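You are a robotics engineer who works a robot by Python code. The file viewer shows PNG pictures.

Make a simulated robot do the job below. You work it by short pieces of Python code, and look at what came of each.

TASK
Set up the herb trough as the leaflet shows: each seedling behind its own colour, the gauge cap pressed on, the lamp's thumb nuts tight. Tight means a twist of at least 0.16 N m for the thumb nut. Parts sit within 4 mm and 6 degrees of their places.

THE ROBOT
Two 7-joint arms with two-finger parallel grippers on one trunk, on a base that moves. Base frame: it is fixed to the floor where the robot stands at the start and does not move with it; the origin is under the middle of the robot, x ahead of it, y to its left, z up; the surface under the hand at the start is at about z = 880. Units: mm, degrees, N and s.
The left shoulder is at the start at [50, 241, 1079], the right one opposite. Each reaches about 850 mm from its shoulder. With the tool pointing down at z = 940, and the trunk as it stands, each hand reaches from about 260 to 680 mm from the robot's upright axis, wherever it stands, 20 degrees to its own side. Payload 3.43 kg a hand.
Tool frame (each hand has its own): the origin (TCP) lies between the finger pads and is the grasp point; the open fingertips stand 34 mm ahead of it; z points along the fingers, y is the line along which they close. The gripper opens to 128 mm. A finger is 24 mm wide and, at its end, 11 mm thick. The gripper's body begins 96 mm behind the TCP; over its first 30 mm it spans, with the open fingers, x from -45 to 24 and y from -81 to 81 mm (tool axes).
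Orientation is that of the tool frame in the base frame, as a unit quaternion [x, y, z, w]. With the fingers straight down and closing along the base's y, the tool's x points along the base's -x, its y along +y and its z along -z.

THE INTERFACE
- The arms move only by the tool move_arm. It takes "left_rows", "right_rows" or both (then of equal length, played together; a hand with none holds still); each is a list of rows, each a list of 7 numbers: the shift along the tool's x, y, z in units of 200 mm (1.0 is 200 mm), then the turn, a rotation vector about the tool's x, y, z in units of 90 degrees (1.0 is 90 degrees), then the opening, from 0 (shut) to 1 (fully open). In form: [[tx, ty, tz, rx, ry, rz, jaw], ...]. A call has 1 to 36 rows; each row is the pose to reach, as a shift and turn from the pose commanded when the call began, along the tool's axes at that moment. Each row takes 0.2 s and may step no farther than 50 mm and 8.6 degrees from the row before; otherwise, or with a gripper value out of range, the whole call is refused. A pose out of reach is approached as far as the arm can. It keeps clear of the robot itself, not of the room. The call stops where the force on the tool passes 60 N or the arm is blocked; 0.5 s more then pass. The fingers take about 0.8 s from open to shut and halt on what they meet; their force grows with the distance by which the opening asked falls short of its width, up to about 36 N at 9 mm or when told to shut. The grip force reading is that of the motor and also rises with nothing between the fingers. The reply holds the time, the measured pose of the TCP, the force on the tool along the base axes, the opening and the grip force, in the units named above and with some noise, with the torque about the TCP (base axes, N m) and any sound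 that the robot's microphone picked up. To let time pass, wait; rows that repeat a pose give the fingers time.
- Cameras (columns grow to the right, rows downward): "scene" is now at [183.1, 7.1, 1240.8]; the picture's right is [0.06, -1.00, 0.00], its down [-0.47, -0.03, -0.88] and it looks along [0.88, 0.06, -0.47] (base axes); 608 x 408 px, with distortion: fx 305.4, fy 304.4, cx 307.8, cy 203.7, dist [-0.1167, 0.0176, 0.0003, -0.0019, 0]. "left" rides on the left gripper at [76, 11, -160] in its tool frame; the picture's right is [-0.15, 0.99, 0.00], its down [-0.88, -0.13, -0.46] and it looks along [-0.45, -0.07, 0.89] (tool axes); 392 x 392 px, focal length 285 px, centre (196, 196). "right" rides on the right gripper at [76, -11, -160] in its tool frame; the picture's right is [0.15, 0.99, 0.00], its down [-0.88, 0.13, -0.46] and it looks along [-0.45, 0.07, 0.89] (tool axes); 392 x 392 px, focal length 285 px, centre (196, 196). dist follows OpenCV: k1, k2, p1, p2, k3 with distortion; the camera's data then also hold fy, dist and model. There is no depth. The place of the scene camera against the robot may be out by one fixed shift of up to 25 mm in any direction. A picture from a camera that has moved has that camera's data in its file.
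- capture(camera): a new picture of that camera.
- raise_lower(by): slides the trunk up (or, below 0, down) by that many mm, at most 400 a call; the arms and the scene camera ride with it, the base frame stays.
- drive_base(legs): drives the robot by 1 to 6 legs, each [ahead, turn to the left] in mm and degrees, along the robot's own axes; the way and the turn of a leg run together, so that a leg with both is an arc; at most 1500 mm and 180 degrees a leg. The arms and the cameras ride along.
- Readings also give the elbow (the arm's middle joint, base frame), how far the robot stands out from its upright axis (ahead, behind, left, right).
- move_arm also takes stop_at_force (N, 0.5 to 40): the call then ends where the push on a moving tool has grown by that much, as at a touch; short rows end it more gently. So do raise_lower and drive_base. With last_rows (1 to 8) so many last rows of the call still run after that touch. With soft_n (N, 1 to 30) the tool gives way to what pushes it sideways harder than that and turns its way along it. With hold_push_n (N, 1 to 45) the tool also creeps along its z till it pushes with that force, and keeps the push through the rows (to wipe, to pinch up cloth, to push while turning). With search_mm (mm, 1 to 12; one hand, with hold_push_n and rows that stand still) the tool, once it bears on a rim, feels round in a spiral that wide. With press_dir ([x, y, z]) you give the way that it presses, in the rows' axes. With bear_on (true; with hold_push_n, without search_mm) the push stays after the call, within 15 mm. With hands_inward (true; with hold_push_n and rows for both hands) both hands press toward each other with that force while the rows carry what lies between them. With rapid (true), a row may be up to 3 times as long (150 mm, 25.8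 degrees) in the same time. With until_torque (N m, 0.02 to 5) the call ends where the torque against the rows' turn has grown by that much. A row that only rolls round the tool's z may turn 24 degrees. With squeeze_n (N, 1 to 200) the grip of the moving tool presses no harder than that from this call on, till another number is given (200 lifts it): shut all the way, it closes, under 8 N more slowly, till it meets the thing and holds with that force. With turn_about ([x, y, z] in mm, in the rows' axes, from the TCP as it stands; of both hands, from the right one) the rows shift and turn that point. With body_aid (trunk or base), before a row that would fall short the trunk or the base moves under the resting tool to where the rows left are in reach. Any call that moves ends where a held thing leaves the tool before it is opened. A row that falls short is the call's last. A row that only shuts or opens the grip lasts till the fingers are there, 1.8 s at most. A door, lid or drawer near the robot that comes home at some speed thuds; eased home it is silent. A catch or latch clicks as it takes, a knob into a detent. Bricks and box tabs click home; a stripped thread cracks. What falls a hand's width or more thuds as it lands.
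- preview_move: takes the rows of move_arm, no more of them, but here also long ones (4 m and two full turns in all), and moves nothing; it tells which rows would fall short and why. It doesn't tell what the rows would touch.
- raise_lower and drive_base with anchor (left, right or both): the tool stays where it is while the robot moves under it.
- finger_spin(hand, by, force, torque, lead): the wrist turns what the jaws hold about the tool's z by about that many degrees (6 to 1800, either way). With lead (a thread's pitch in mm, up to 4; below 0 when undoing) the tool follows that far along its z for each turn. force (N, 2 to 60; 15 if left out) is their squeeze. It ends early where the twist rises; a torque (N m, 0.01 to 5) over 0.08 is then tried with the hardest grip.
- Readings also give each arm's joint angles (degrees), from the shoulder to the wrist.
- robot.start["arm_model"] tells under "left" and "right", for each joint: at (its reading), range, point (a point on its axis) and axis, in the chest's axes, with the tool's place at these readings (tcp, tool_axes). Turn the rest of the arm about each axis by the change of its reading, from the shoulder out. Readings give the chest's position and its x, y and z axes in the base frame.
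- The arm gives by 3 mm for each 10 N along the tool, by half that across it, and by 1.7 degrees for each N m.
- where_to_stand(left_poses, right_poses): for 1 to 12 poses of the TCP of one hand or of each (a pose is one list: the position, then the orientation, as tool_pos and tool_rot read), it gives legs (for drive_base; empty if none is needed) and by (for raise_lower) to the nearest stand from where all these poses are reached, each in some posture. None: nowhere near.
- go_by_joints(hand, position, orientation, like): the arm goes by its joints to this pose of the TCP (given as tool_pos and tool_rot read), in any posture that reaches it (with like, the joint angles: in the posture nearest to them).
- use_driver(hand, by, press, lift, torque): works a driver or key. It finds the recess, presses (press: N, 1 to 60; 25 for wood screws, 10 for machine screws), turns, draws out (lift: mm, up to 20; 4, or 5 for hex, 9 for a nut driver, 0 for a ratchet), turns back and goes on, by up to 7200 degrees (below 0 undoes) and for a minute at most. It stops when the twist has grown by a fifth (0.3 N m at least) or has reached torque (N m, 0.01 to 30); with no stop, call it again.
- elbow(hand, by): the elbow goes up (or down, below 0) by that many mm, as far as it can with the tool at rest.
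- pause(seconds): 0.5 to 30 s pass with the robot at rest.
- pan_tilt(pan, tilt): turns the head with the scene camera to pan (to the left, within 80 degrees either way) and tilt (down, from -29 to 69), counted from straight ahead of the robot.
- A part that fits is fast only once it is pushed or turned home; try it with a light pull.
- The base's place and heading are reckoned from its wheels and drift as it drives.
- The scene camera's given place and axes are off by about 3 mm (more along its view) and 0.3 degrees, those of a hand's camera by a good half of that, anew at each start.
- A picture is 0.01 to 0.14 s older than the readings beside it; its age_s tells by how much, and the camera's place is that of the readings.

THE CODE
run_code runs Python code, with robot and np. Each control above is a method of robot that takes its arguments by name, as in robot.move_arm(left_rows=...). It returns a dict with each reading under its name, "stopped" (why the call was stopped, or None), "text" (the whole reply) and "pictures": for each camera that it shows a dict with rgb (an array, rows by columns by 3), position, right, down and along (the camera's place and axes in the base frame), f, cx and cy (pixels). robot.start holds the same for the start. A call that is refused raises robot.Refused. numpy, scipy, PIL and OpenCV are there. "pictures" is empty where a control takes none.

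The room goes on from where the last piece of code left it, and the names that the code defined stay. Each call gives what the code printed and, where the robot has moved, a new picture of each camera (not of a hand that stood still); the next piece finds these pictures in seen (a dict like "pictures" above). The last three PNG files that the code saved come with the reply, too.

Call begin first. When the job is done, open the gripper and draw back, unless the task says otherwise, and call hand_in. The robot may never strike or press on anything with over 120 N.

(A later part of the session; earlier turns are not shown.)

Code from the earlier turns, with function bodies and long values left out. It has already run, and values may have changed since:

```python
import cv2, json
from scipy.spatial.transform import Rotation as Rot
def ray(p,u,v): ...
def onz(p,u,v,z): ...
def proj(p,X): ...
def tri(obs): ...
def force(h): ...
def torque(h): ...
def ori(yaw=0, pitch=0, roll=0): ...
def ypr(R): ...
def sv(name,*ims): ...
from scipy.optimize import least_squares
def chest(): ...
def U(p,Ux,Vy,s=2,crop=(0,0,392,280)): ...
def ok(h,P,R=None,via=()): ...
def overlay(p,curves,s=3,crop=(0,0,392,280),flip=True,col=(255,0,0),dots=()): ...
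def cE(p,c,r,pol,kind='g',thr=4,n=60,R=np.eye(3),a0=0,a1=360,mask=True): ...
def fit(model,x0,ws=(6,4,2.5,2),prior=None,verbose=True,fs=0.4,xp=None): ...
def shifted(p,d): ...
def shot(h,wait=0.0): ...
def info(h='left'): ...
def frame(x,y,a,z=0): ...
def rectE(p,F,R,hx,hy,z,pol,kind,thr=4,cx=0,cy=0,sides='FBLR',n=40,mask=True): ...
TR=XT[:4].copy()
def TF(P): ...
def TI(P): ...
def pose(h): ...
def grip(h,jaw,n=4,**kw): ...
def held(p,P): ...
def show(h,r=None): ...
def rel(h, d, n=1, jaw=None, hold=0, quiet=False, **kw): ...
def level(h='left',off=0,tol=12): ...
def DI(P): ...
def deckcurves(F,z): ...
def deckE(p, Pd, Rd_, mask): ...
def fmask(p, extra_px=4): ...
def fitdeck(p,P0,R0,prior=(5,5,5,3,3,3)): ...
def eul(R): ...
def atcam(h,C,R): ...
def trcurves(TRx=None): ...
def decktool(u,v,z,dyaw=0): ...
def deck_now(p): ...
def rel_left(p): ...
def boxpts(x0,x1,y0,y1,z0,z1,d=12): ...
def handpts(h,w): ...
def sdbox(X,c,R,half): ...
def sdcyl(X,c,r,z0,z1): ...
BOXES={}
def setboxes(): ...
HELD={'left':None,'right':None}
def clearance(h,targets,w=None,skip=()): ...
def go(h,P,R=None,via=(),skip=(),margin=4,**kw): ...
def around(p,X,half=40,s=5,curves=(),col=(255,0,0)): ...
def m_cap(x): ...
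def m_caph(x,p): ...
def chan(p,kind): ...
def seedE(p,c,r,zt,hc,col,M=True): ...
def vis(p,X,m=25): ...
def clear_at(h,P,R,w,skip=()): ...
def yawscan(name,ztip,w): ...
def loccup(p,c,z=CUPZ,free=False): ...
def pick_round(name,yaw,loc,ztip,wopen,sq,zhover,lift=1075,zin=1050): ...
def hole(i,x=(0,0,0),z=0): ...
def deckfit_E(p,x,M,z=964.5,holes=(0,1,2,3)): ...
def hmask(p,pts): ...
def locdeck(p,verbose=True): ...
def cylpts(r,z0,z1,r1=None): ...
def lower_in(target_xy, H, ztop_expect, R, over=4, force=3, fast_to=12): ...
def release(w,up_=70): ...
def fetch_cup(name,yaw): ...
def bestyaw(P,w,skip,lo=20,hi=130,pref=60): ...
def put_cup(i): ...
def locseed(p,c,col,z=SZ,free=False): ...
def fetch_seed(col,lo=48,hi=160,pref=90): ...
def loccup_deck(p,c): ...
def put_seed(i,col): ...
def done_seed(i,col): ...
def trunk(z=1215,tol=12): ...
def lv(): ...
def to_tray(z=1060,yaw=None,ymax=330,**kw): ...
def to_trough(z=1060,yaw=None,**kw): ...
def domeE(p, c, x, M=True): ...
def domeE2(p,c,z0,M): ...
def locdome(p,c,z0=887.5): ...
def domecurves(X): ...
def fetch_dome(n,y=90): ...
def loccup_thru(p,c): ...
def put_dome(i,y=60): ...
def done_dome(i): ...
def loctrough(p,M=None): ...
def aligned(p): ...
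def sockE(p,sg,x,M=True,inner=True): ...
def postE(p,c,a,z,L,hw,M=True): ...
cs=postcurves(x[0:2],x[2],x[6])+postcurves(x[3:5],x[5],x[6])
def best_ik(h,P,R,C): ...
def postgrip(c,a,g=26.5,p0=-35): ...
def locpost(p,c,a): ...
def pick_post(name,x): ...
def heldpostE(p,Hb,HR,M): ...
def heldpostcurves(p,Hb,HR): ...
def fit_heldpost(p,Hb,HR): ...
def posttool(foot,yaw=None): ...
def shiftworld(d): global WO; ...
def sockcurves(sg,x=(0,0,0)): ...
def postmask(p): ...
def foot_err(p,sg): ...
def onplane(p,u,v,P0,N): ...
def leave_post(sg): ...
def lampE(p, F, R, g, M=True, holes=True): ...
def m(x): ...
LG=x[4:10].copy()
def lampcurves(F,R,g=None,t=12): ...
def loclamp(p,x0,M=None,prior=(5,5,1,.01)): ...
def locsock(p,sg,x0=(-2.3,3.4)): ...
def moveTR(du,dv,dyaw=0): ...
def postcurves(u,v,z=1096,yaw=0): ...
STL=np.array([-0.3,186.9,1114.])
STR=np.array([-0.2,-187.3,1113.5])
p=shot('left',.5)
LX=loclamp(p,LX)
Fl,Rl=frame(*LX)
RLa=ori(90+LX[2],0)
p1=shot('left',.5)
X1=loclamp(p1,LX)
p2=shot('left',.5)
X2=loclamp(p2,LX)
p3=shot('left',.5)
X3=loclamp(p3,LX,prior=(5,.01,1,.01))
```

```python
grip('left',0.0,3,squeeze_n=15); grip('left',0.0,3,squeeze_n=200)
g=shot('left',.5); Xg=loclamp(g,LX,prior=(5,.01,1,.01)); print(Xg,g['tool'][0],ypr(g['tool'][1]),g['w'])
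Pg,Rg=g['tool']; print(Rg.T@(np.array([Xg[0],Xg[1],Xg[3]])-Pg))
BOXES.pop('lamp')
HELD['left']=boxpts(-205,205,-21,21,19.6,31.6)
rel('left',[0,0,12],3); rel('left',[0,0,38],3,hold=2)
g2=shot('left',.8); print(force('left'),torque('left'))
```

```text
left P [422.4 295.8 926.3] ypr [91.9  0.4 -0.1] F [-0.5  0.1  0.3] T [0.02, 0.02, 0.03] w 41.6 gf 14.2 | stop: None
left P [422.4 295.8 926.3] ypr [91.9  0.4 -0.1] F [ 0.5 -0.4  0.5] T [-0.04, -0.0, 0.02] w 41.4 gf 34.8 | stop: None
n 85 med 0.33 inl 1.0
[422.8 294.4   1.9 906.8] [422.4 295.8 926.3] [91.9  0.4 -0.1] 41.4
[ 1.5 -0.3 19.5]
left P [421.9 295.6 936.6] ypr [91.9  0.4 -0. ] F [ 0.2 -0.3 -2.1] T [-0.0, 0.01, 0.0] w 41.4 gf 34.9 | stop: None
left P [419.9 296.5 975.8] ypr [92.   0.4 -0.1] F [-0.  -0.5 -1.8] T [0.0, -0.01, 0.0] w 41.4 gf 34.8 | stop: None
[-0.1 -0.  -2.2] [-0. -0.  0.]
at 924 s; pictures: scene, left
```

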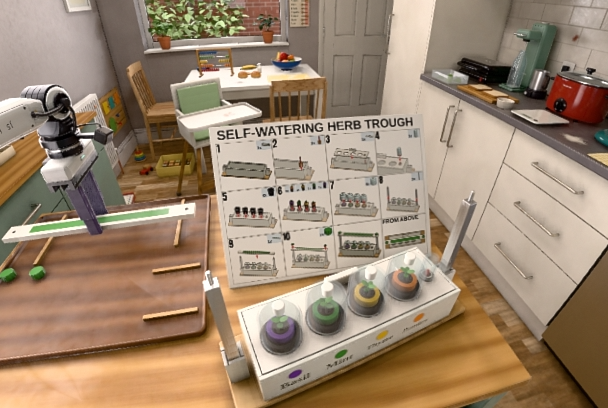

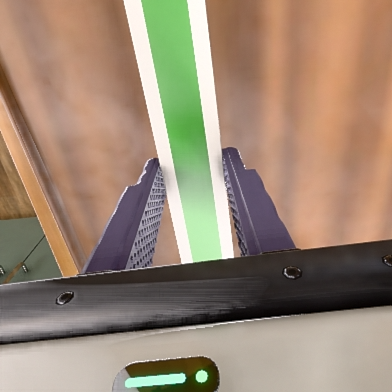

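```python
go('left',[400,300,1060],RLa,step=25)
trunk()
for W_ in ([245,310],[245,240],[225,150]):
    lv(); go('left',[*W_,1060],RLa,step=30); info()
lv(); go('left',[190,60,1075],RLa,step=25); info()
go('left',[190,60,1172],RLa,step=25); info()
```

```text
left P [ 401.4  299.8 1061. ] ypr [91.9 -0.2  0. ] F [-0.5  0.6 -0.8] T [0.0, -0.03, -0.04] w 41.4 gf 34.9 | stop: None
left P [ 246.3  309.8 1059.9] ypr [92.  -0.2  0.1] F [-0.4 -0.7 -0.8] T [-0.02, -0.01, 0.0] w 41.4 gf 34.4 | stop: None
  q [95.6, 99.5, -79.4, 103.0, -87.1, 105.8, -52.8] elbow [  -1.4  464.1 1212.7]
left P [ 244.3  239.3 1060.5] ypr [91.9 -0.1  0.1] F [ 0.2  0.  -1.8] T [-0.0, 0.02, 0.01] w 41.4 gf 34.8 | stop: None
  q [94.0, 91.8, -78.4, 107.3, -85.3, 104.9, -40.6] elbow [  33.2  439.1 1217.9]
left P [ 225.5  149.4 1058.6] ypr [92.   0.1  0. ] F [ 0.2  0.6 -0.8] T [0.0, 0.0, 0.01] w 41.4 gf 34.6 | stop: None
  q [92.4, 80.5, -76.9, 112.5, -83.6, 104.2, -23.8] elbow [  83.5  401.3 1220.1]
left P [ 190.1   61.8 1075.3] ypr [92.   0.2  0.1] F [ 0.2  0.  -1.2] T [0.03, 0.05, -0.01] w 41.4 gf 34.7 | stop: None
  q [94.4, 66.6, -76.5, 115.4, -80.8, 105.2, -6.4] elbow [ 129.8  344.5 1230.5]
left P [ 190.    59.4 1172.1] ypr [92.   0.1  0. ] F [ 0.9 -0.1 -0.9] T [0.03, 0.02, 0.02] w 41.4 gf 35.1 | stop: None
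  q [113.6, 61.2, -81.8, 106.0, -69.7, 114.0, -6.6] elbow [ 129.4  326.7 1280.3]
at 931 s; pictures: scene, left
```

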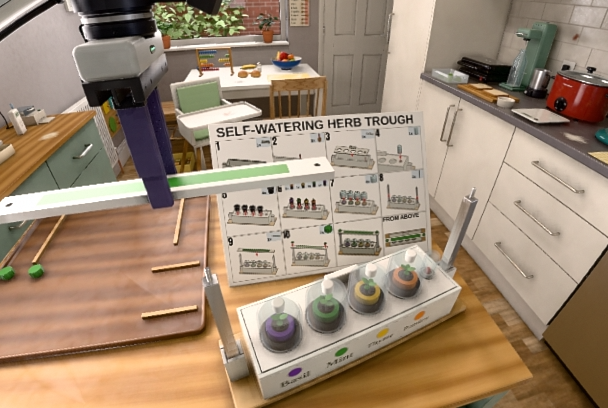

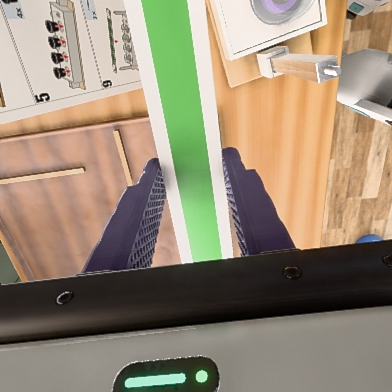

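```python
RLb=ori(90+TR[2],0)
go('left',TF([0,1,1168]),RLb,step=22,hold=1); info()
pl=shot('left',.5); ps=shot('scene')
x=loctrough(pl,hmask(pl,HELD['left'])); print('trough',x,fit.n,fit.med,fit.inl, TI(pl['tool'][0]),ypr(pl['tool'][1]))
def lampin(p,H=(1.0,-0.2,19.6)):
    P,R=p['tool']; c=P+R@np.array(H); Rm=np.stack([-R[:,1],-R[:,0],-R[:,2]],1)*[1,1,1]
    Rm[:,0]=np.cross(Rm[:,1],Rm[:,2])
    return (lambda Q: np.array(Q,float)@Rm.T+c),Rm
Fh,Rh=lampin(pl)
cv=lampcurves(Fh,Rh)+postcurves(*STL[:2])+postcurves(*STR[:2])
sv('a.png',around(ps,TF([0,187,1115]),50,7,cv),around(ps,TF([0,-187,1115]),50,7,cv))
sv('b.png',overlay(pl,cv+trcurves(*TR) if False else cv,3))
```

```text
left P [ 123.1 -173.2 1167.8] ypr [102.7  -0.1  -0.3] F [-0.3  0.6 -2. ] T [-0.0, 0.02, -0.01] w 41.4 gf 34.7 | stop: None
  q [115.9, 21.1, -90.6, 85.0, -66.8, 100.6, 20.1] elbow [ 140.   121.1 1343.1]
trough [ 0.9  0.   0.  -0. ] 36 0.07856987715791611 1.0 [   0.7    0.4 1167.9] [102.6  -0.1  -0.3]
at 935 s; pictures: scene, left, a.png, b.png
```

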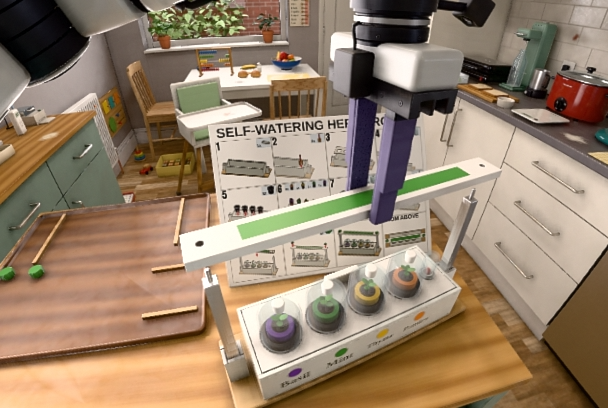

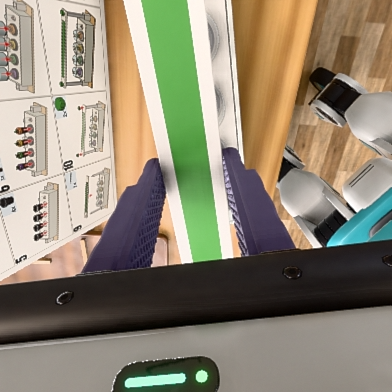

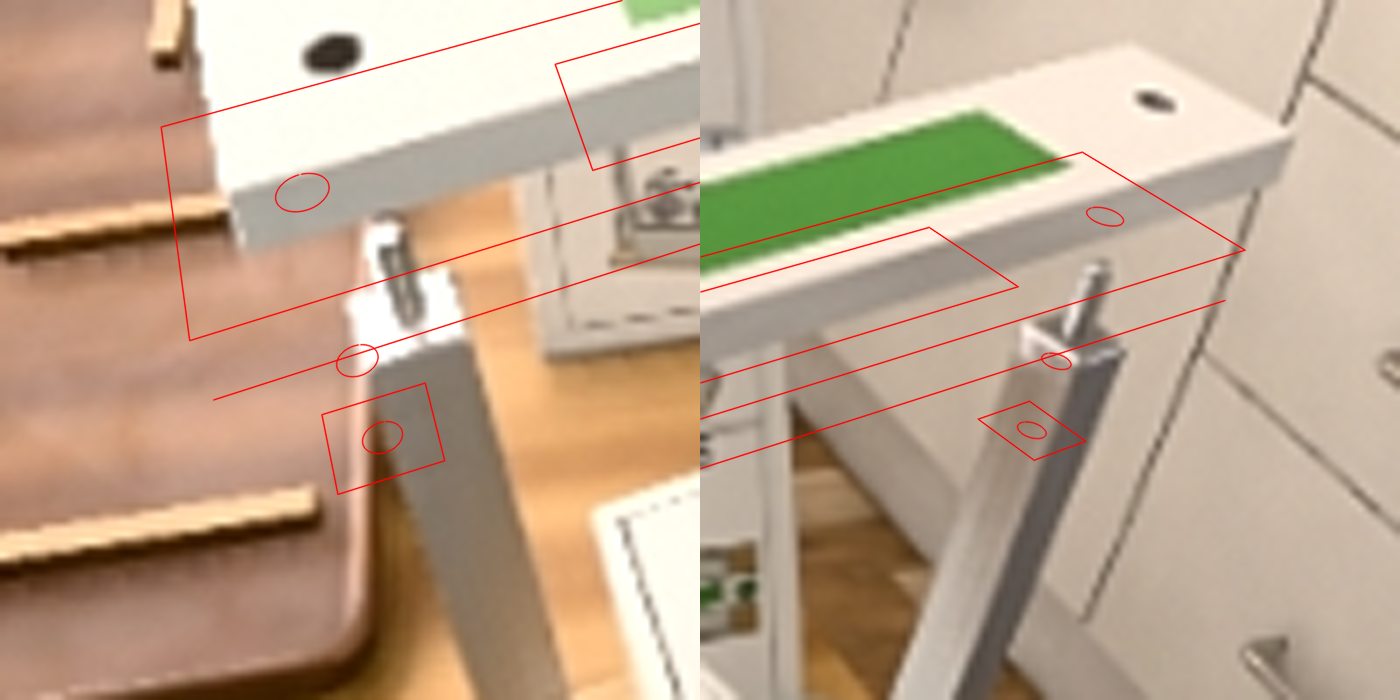

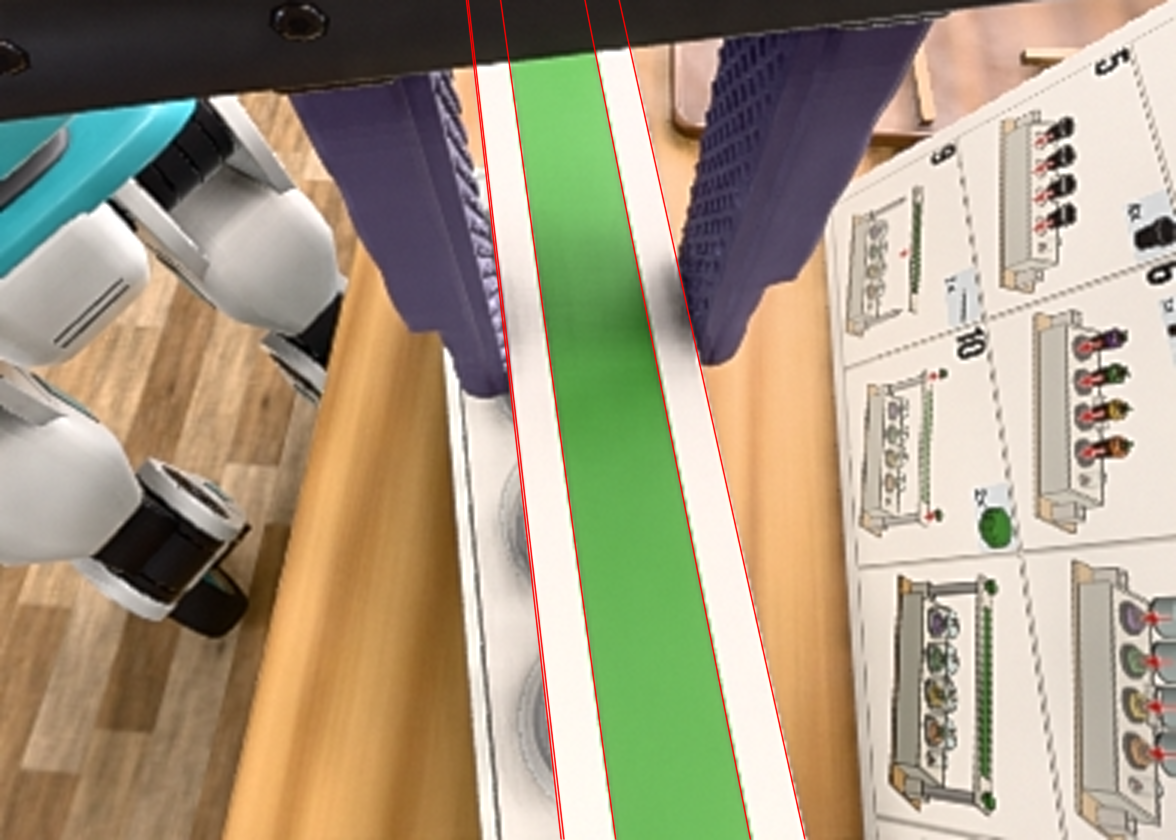

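```python
around(ps,TF([0,187,1115]),50,7); cL=around.crop; around(ps,TF([0,-187,1115]),50,7); cR=around.crop
def S(c,x,y,s=7): return np.array([c[0]+(x+.5)/s-.5,c[1]+(y+.5)/s-.5])
pts3=[TF([*STL[:2],1114]),TF([*STL[:2],1095.7]),TF([*STR[:2],1113.5]),TF([*STR[:2],1095.7])]
pts2=[S(cL,383,232),S(cL,409,320),S(cR,399,267),S(cR,373,338)]
def scam(p,x):
    q=dict(p); q['position']=p['position']+x[:3]; R=Rot.from_rotvec(np.radians(x[3:6])).as_matrix()
    for k in('right','down','along'): q[k]=R@np.array(p[k])
    return q
res=lambda x: np.r_[(proj(scam(ps,x),pts3)-pts2).ravel()/0.4,x[3:]/0.3,x[:3]/25]
r=least_squares(res,np.zeros(6)); SC=r.x; print(SC.round(2),res(SC).round(1))
q=scam(ps,SC)
Ft,Rt=frame(*TR[:3]); tc=[Ft([[-55.6,-165.3,965.3],[55.6,-165.3,965.3],[55.6,165.3,965.3],[-55.6,165.3,965.3],[-55.6,-165.3,965.3]])]
sv('a.png',overlay(q,cv+tc,4,(160,140,520,408),flip=False))
for c,xy in((cL,(332,53)),(cR,(454,101))): print(TI(onz(q,*S(c,*xy),1148.3)))
```

```text
[ -5.3   7.7 -20.1  -0.   -0.    0. ] [ 0.2  0.6 -0.2 -0.6 -0.2 -0.   0.2 -0.  -0.1 -0.1  0.1 -0.2  0.3 -0.8]
[   0.4  186.9 1148.3]
[   5.  -194.9 1148.3]
at 935 s; pictures: a.png
```

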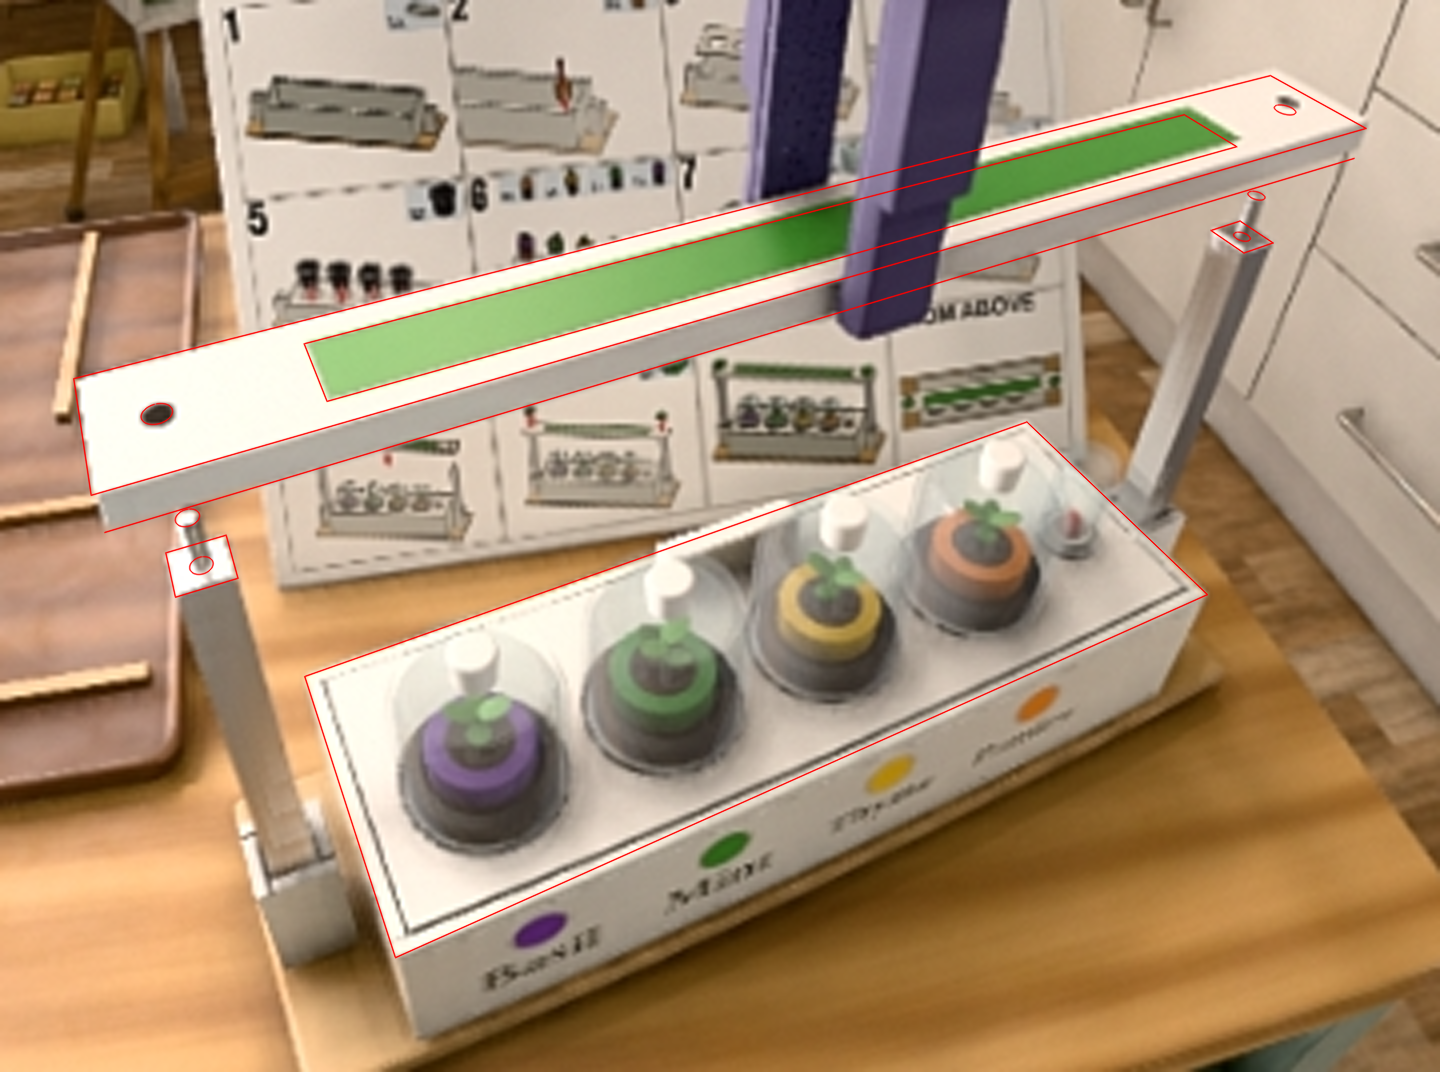

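```python
def lampT(x):
    # x: u,v,z(top),dyaw,tilt(left end up),roll
    R=Rot.from_euler('ZXY',[TR[2]+x[3],x[4],x[5] if len(x)>5 else 0],degrees=True).as_matrix(); c=TF([x[0],x[1],x[2]])
    return (lambda Q: np.array(Q,float)@R.T+c),R
def scenemask(q,pl):
    M=np.ones(q['rgb'].shape[:2],np.uint8)
    cv2.fillConvexPoly(M,cv2.convexHull(proj(q,held(pl,boxpts(-20,20,-45,45,-100,38))).round().astype(np.int32)),0); return M
def lampEs(q,x,M):
    F,R=lampT(x); g=LG
    o=rectE(q,F,R,g[2],g[3],0,-1,'gr',5,n=60,mask=M,sides='FB')+rectE(q,F,R,g[2],g[3],0,-1,'gr',5,n=12,mask=M,sides='LR')
    for s in(1,-1): o.append(cE(q,F([0,s*g[4],0]),g[5],1,'g',8,20,R=R,mask=M))
    return o
chan(q,'gr');chan(q,'g');M=scenemask(q,pl)
x=fit(lambda x:lampEs(q,x,M),[0,0,1149,0,-0.4,0],ws=(3,2,1.5),prior=[5,5,5,2,2,.3]); print(x.round(2))
F,R=lampT(x); print(TI(F([0,187.5,-12])),TI(F([0,-187.5,-12])))
sv('a.png',around(q,TF([0,187,1125]),50,7,lampcurves(F,R)+postcurves(*STL[:2])),around(q,TF([0,-187,1125]),50,7,lampcurves(F,R)+postcurves(*STR[:2])))
show('right'); info('right')
```

```text
n 143 med 0.07 inl 1.0
[  -0.1   -0.9 1150.6    0.2   -0.3    0. ]
[  -0.9  186.5 1137.5] [   0.7 -188.5 1139.6]
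right P [ -87.5 -494.9 1154.5] ypr [-39.4  -0.   -0.2] F [-0.8  1.3  0.5] T [-0.01, 0.04, 0.01] w 128.0 gf 0.0 | stop: None
  q [125.2, 55.2, -104.7, 96.4, -68.8, 102.3, -131.2] elbow [-377.6 -522.5 1319.8]
at 935 s; pictures: a.png
```

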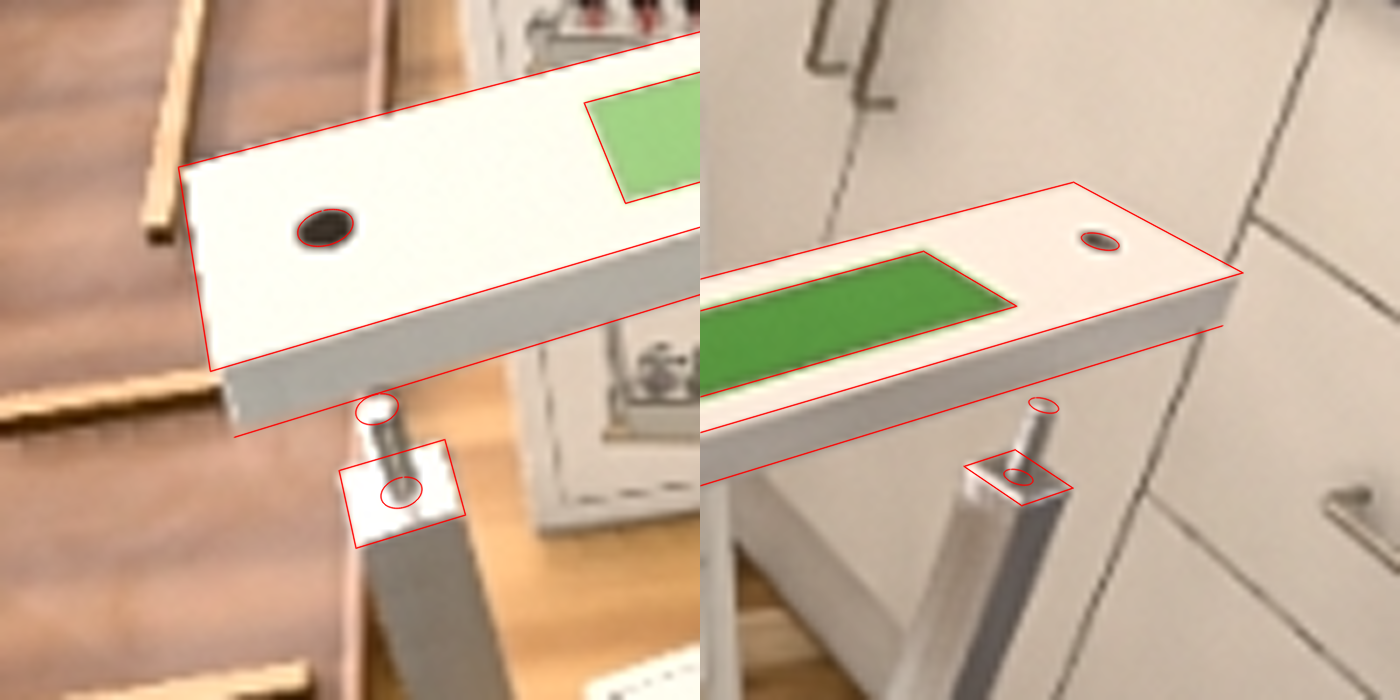

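```python
Rv=ori(8,52); Pv=atcam('right',TF([-262,-205,1215]),Rv); print(TI(Pv))
P0,R0=pose('right')
via=[(np.array([-60,-440,1160.]),ori(-15,30))]
print(clearance('right',via+[(Pv,Rv)])); print(ok('right',Pv,Rv,via))
```

```text
[ -88.8 -207.8 1176.4]
{}
(True, 'every row is in reach')
at 935 s; pictures: scene
```

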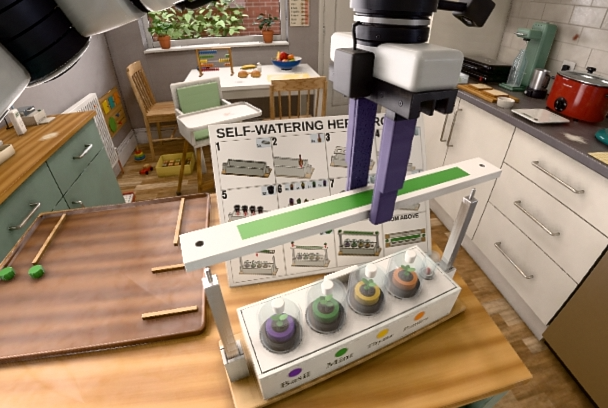

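```python
go('right',Pv,Rv,via=via,step=25,hold=1); info('right')
pr=shot('right',.5); pl=shot('left'); ps=shot('scene'); q=scam(ps,SC)
Fh,Rh=lampin(pl); cv=lampcurves(Fh,Rh)+postcurves(*STL[:2])+postcurves(*STR[:2])
print(TI(pl['tool'][0]),ypr(pl['tool'][1]))
sv('a.png',overlay(pr,cv+tc,3))
```

```text
right P [  81.6 -394.6 1177.6] ypr [ 8.2 52.1 -0.3] F [-0.5 -0.6  0.2] T [0.01, -0.03, -0.02] w 128.0 gf 0.0 | stop: None
  q [114.2, 58.4, -97.8, 115.9, -92.9, 47.1, -155.0] elbow [-377.8 -532.5 1282.9]
[   0.8    0.4 1167.8] [102.6  -0.1  -0.3]
at 938 s; pictures: scene, right, a.png
```

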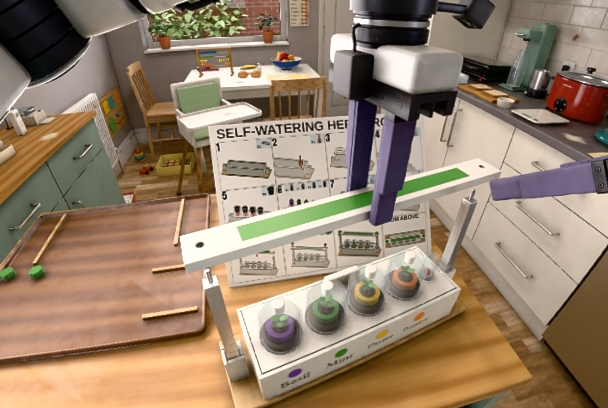

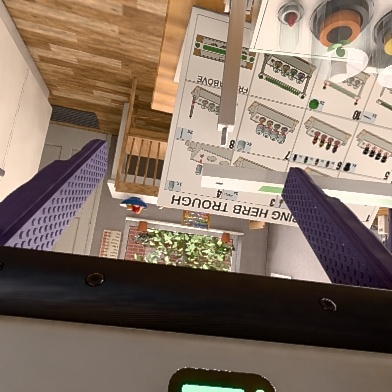

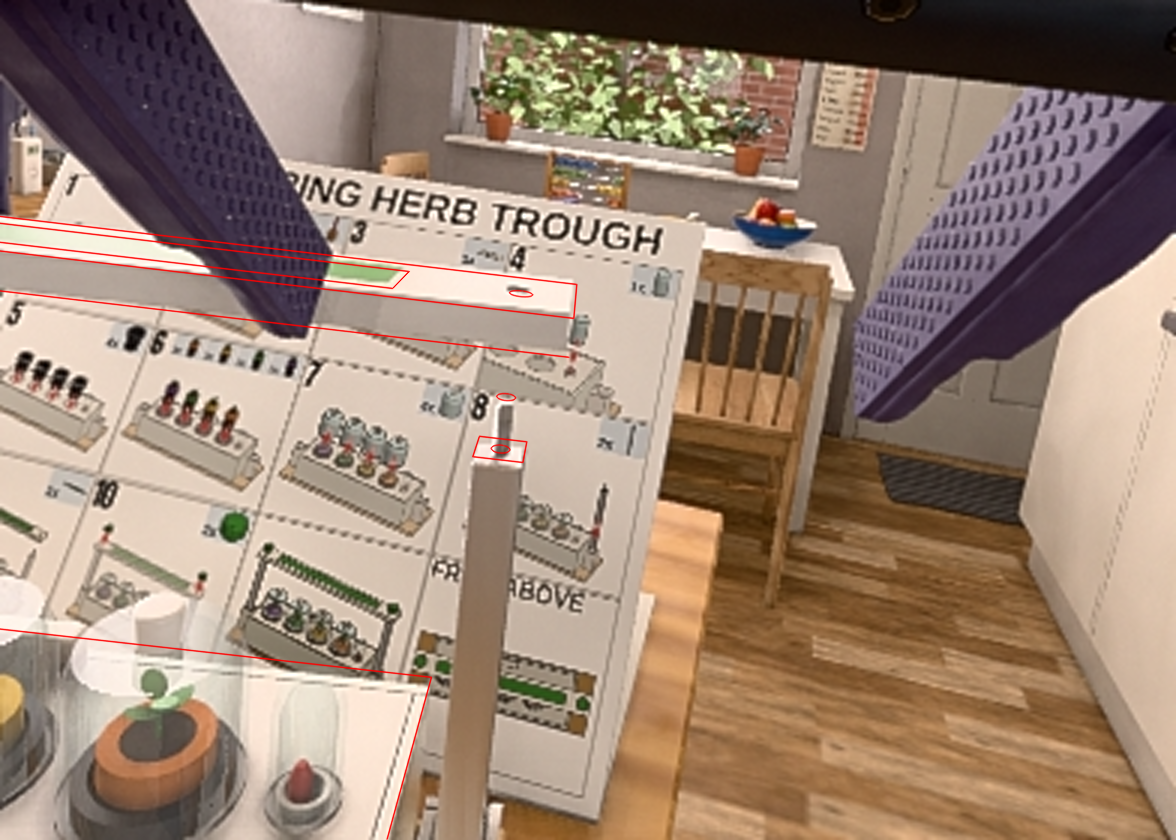

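```python
r=rel('left',[0,0,-17],5,stop_at_force=2,hold=0)
def look():
    global pr,pl,ps,q,cs
    pl=shot('left',.5); pr=shot('right'); ps=shot('scene'); q=scam(ps,SC)
    print('tool',TI(pl['tool'][0]),ypr(pl['tool'][1]),'F',force('left'),'T(trough axes)',(frame(*TR[:3])[1].T@torque('left')).round(3).tolist())
    ims=[];cs=[]
    for p,X in((q,TF([0,187,1115])),(q,TF([0,-187,1115])),(pr,TF([0,-187,1113]))):
        ims.append(around(p,X,32,10)); cs.append(around.crop)
    sv('a.png',*ims[:2]); sv('b.png',ims[2])
    chan(q,'gr');chan(q,'g');M=scenemask(q,pl)
    z0=pl['tool'][0][2]-17.5
    x=fit(lambda x:lampEs(q,x,M),[0,0,z0,0,-0.3,0],ws=(3,2,1.5),prior=[5,5,5,2,2,.3]); print(x.round(2).tolist())
    F,R=lampT(x); print('holes',TI(F([0,187.5,-12])),TI(F([0,-187.5,-12])))
look()
```

```text
left P [ 122.8 -173.8 1150. ] ypr [102.8  -0.1  -0.3] F [-0.8  0.4 -1.9] T [-0.0, 0.01, 0.0] w 41.4 gf 35.2 | stop: None
tool [   0.2    0.1 1150.1] [102.8  -0.1  -0.3] F [ 0.1 -0.5 -0.6] T(trough axes) [0.0, 0.0, 0.04]
n 141 med 0.07 inl 0.99
[-0.27, -1.85, 1133.86, 0.23, -0.26, -0.02]
holes [  -1.   185.6 1121. ] [   0.5 -189.4 1122.7]
at 940 s; pictures: scene, left, a.png, b.png
```

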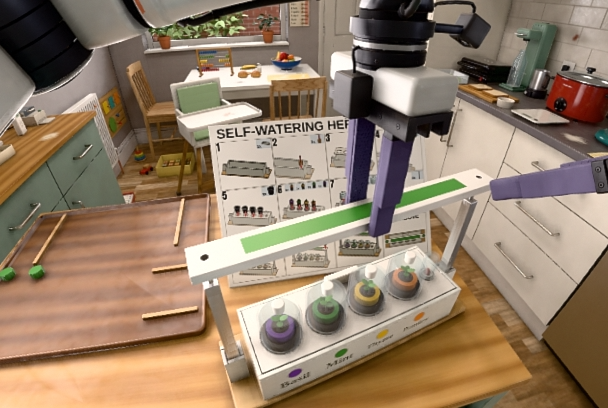

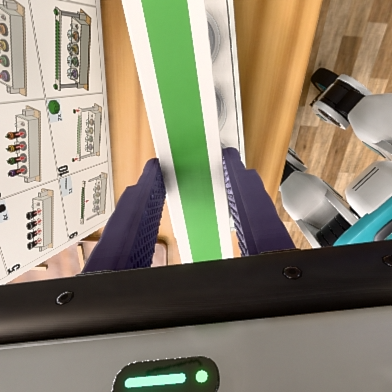

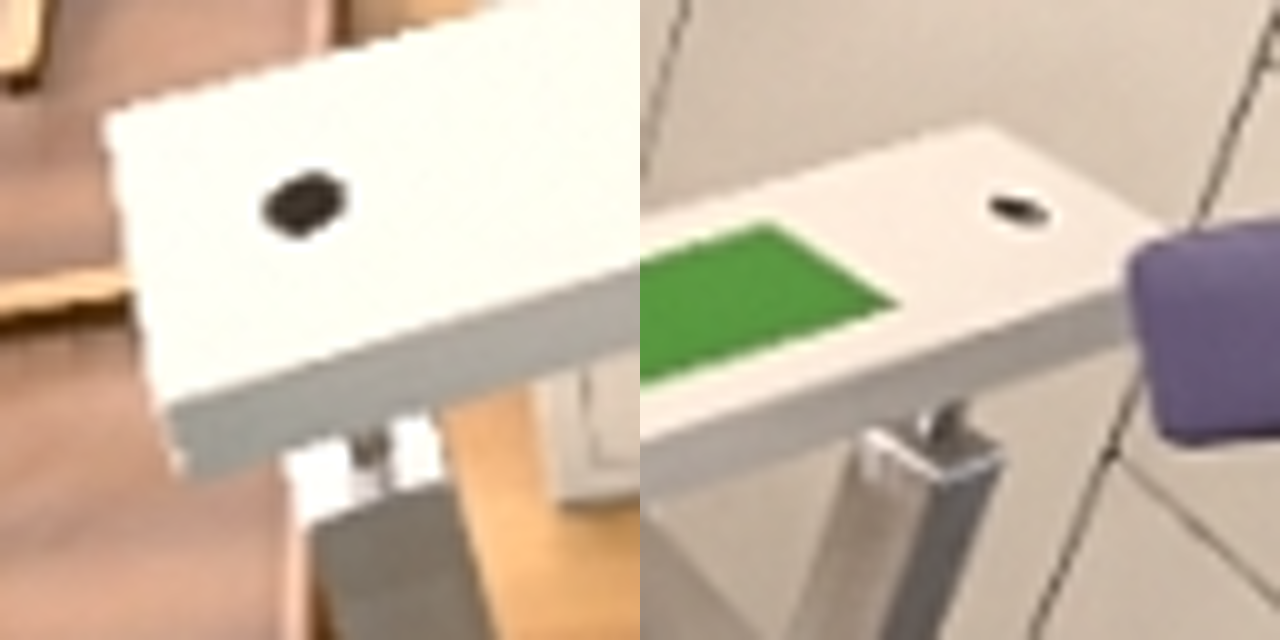

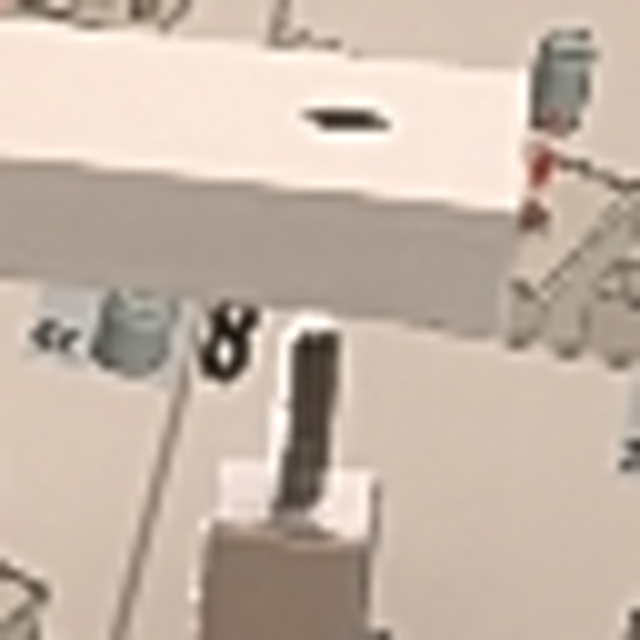

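```python
def anchor(p,uv,X):
    o,d=ray(p,*uv); Y=o+d*((X-o)@d); return shifted(p,X-Y)
def Uf(p,x,y,c): return U(p,x,y,10,c)[1:]
TL_,TR_=TF([*STL[:2],1095.7]),TF([*STR[:2],1095.7])
a1=anchor(q,S(cs[0],366,468,10),TL_); a2=anchor(q,S(cs[1],931-640,442,10),TR_); a3=anchor(pr,Uf(pr,293,498,cs[2]),TR_)
print([ (a['position']-b['position']).round(1) for a,b in((a1,q),(a2,q),(a3,pr))])
X,e=tri([(a2,*S(cs[1],1018-640,210,10)),(a3,*Uf(pr,345,119,cs[2]))]); print('right hole',TI(X),e)
print('tip',TI(onplane(a3,*Uf(pr,312,322,cs[2]),TR_,frame(*TR[:3])[1][:,0])))
for z in(1131,1132,1133,1134): print(z,TI(onz(a1,*S(cs[0],305,204,10),z)))
x=loctrough(pl,hmask(pl,HELD['left'])); print('trough',x.round(2),fit.n)
Fh,Rh=lampin(pl)
def fitlampL(pl,z):
    M=fmask(pl,2); chan(pl,'gr'); chan(pl,'b')
    def mod(x):
        F,R=lampT([x[0],-1,z,x[1],-.27,0]); return rectE(pl,F,R,LG[2],LG[3],0,-1,'gr',5,n=60,mask=M,sides='FB')
    return fit(mod,[0,0],ws=(3,2,1.5))
for z in(1131,1133): print(z,fitlampL(pl,z).round(2))
```

```text
[array([ 1. , -0.2,  0.9]), array([ 0.1, -0. ,  0.1]), array([ 0.8, -0. ,  1.6])]
right hole [  -0.4 -188.5 1135. ] [0.3, 0.3]
tip [  -0.2 -187.3 1114. ]
1131 [   2.7  185.5 1131. ]
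1132 [   1.6  185.5 1132. ]
1133 [   0.5  185.5 1133. ]
1134 [  -0.6  185.4 1134. ]
trough [ 0.6  0.   0.1 -0.1] 62
n 67 med 0.28 inl 1.0
1131 [0.6 0.1]
n 67 med 0.08 inl 1.0
1133 [0.4 0.1]
at 940 s; pictures: none, as the robot has not moved
```

```python
Rk=frame(*TR[:3])[1]
r=rel('left',Rk@[0,1.3,-4],3,stop_at_force=2)
look()
```

```text
left P [ 121.6 -172.2 1147.4] ypr [102.7  -0.1  -0.3] F [ 0.  -0.4 -2.2] T [-0.0, 0.02, 0.01] w 41.4 gf 34.5 | stop: None
tool [  -0.4    1.9 1147.4] [102.7  -0.2  -0.3] F [-0.2 -0.4 -2. ] T(trough axes) [0.009, -0.011, 0.01]
n 143 med 0.07 inl 1.0
[-0.46, -0.26, 1129.44, 0.28, -0.22, -0.01]
holes [  -1.4  187.2 1116.7] [   0.5 -187.8 1118.1]
at 941 s; pictures: scene, left, a.png, b.png
```

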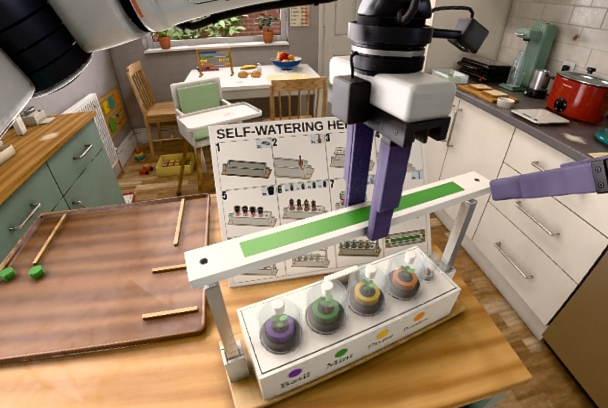

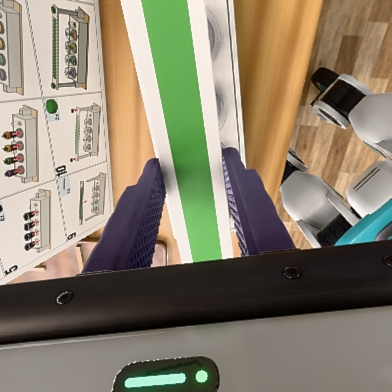

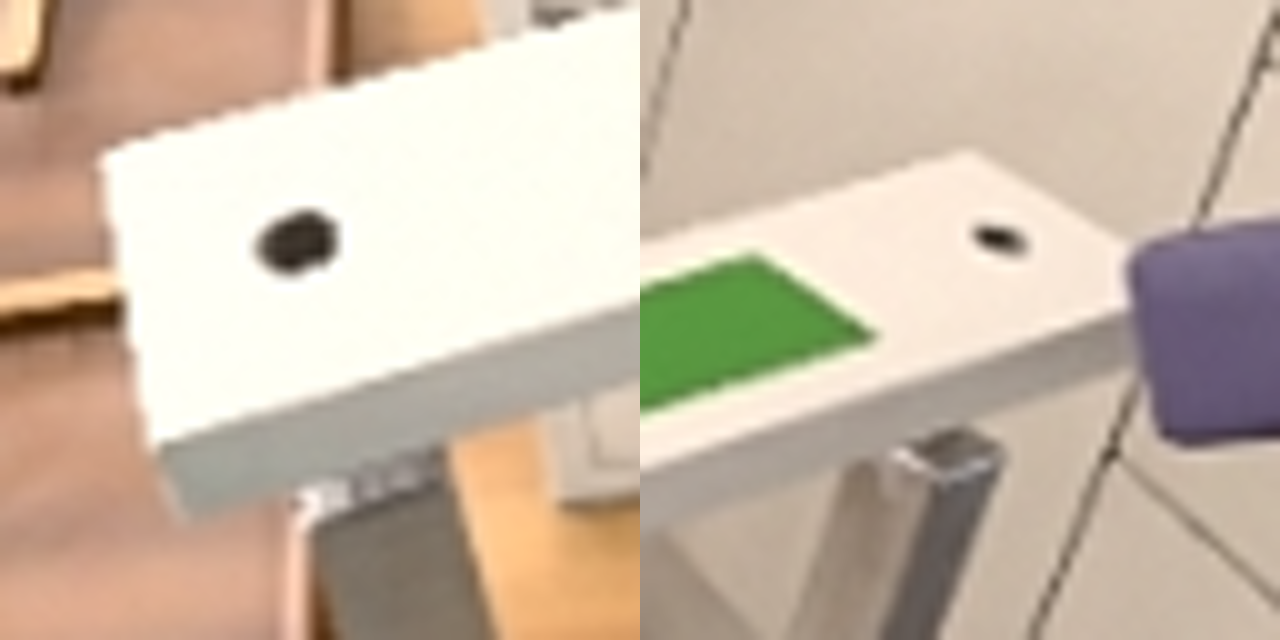

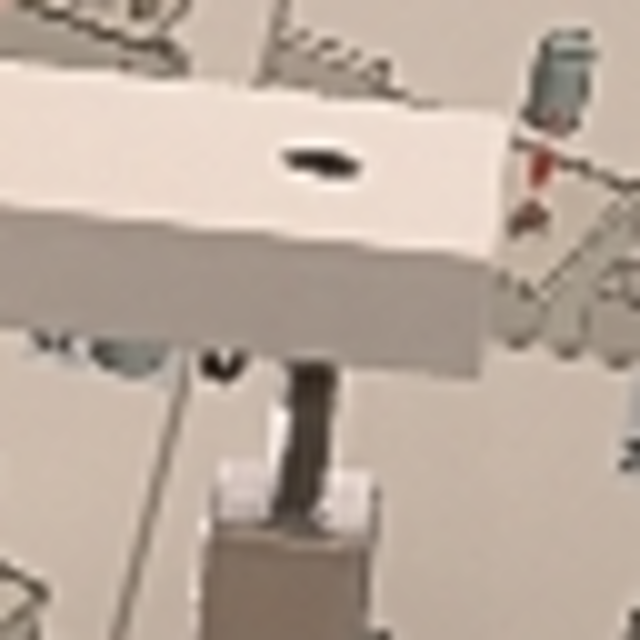

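```python
r=rel('left',Rk@[0.2,-0.1,-9],9,stop_at_force=2)
look()
```

```text
left P [ 122.7 -173.4 1137.9] ypr [102.7  -0.1  -0.2] F [ 0.1  0.1 -1.1] T [-0.0, 0.01, 0.02] w 41.4 gf 34.6 | stop: None
tool [   0.4    0.5 1137.9] [102.7  -0.1  -0.2] F [ 0.4 -1.  -2.2] T(trough axes) [0.0, 0.0, 0.01]
n 143 med 0.06 inl 1.0
[-0.11, -0.75, 1120.89, 0.28, -0.24, -0.0]
holes [  -1.   186.7 1108.1] [   0.8 -188.3 1109.7]
at 944 s; pictures: scene, left, a.png, b.png
```

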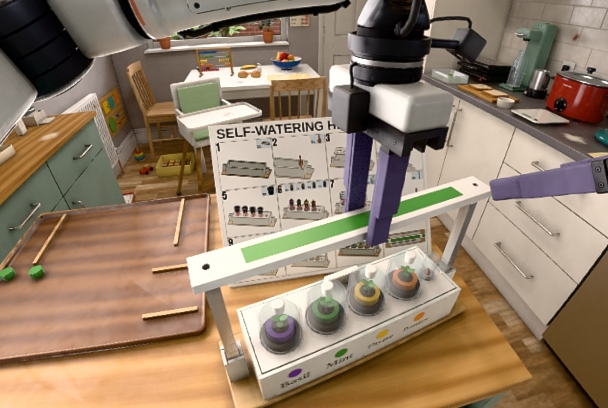

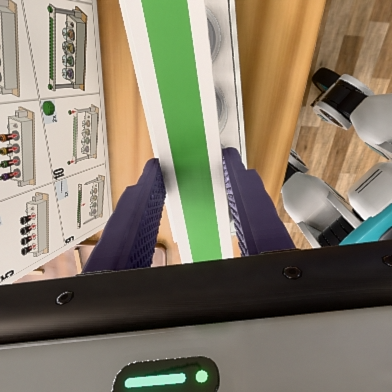

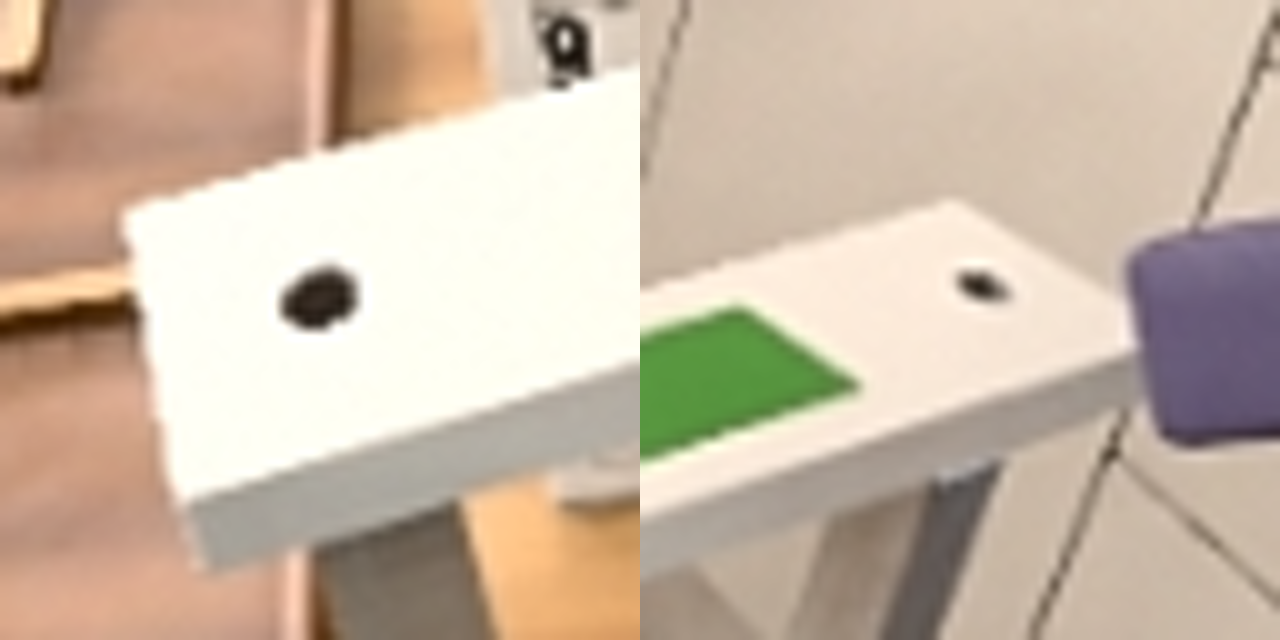

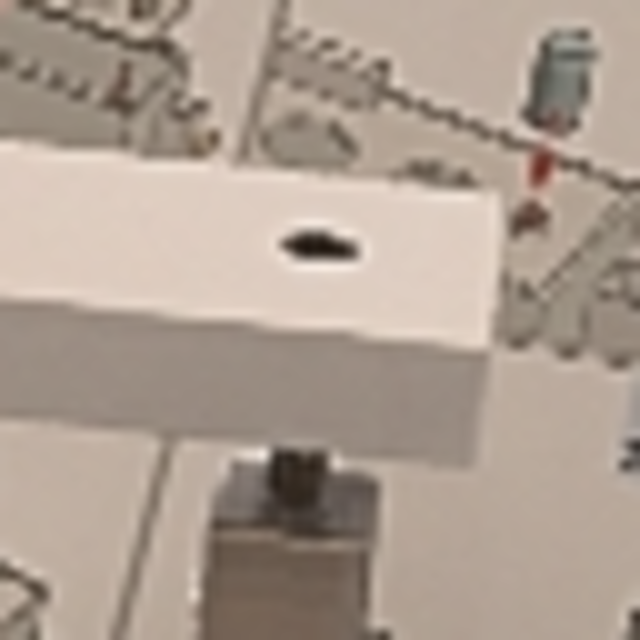

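```python
r=rel('left',Rk@[0,0.2,-17],17,stop_at_force=2.5)
look()
```

```text
left P [ 121.5 -171.8 1125.1] ypr [102.7   0.1  -0.3] F [ 0.3  0.  -0.9] T [0.17, 0.03, 0.01] w 41.4 gf 34.5 | stop: stopped in row 15 (left hand): the force on the tool changed by as much as was asked
tool [  -0.4    2.6 1124.8] [102.7   0.1  -0.3] F [ 0.3  0.1 -0.7] T(trough axes) [0.187, 0.062, -0.01]
n 141 med 0.1 inl 0.96
[0.95, 0.18, 1107.55, -0.15, -0.32, -0.04]
holes [   1.4  187.6 1094.5] [   0.5 -187.4 1096.6]
at 948 s; pictures: scene, left, a.png, b.png
```

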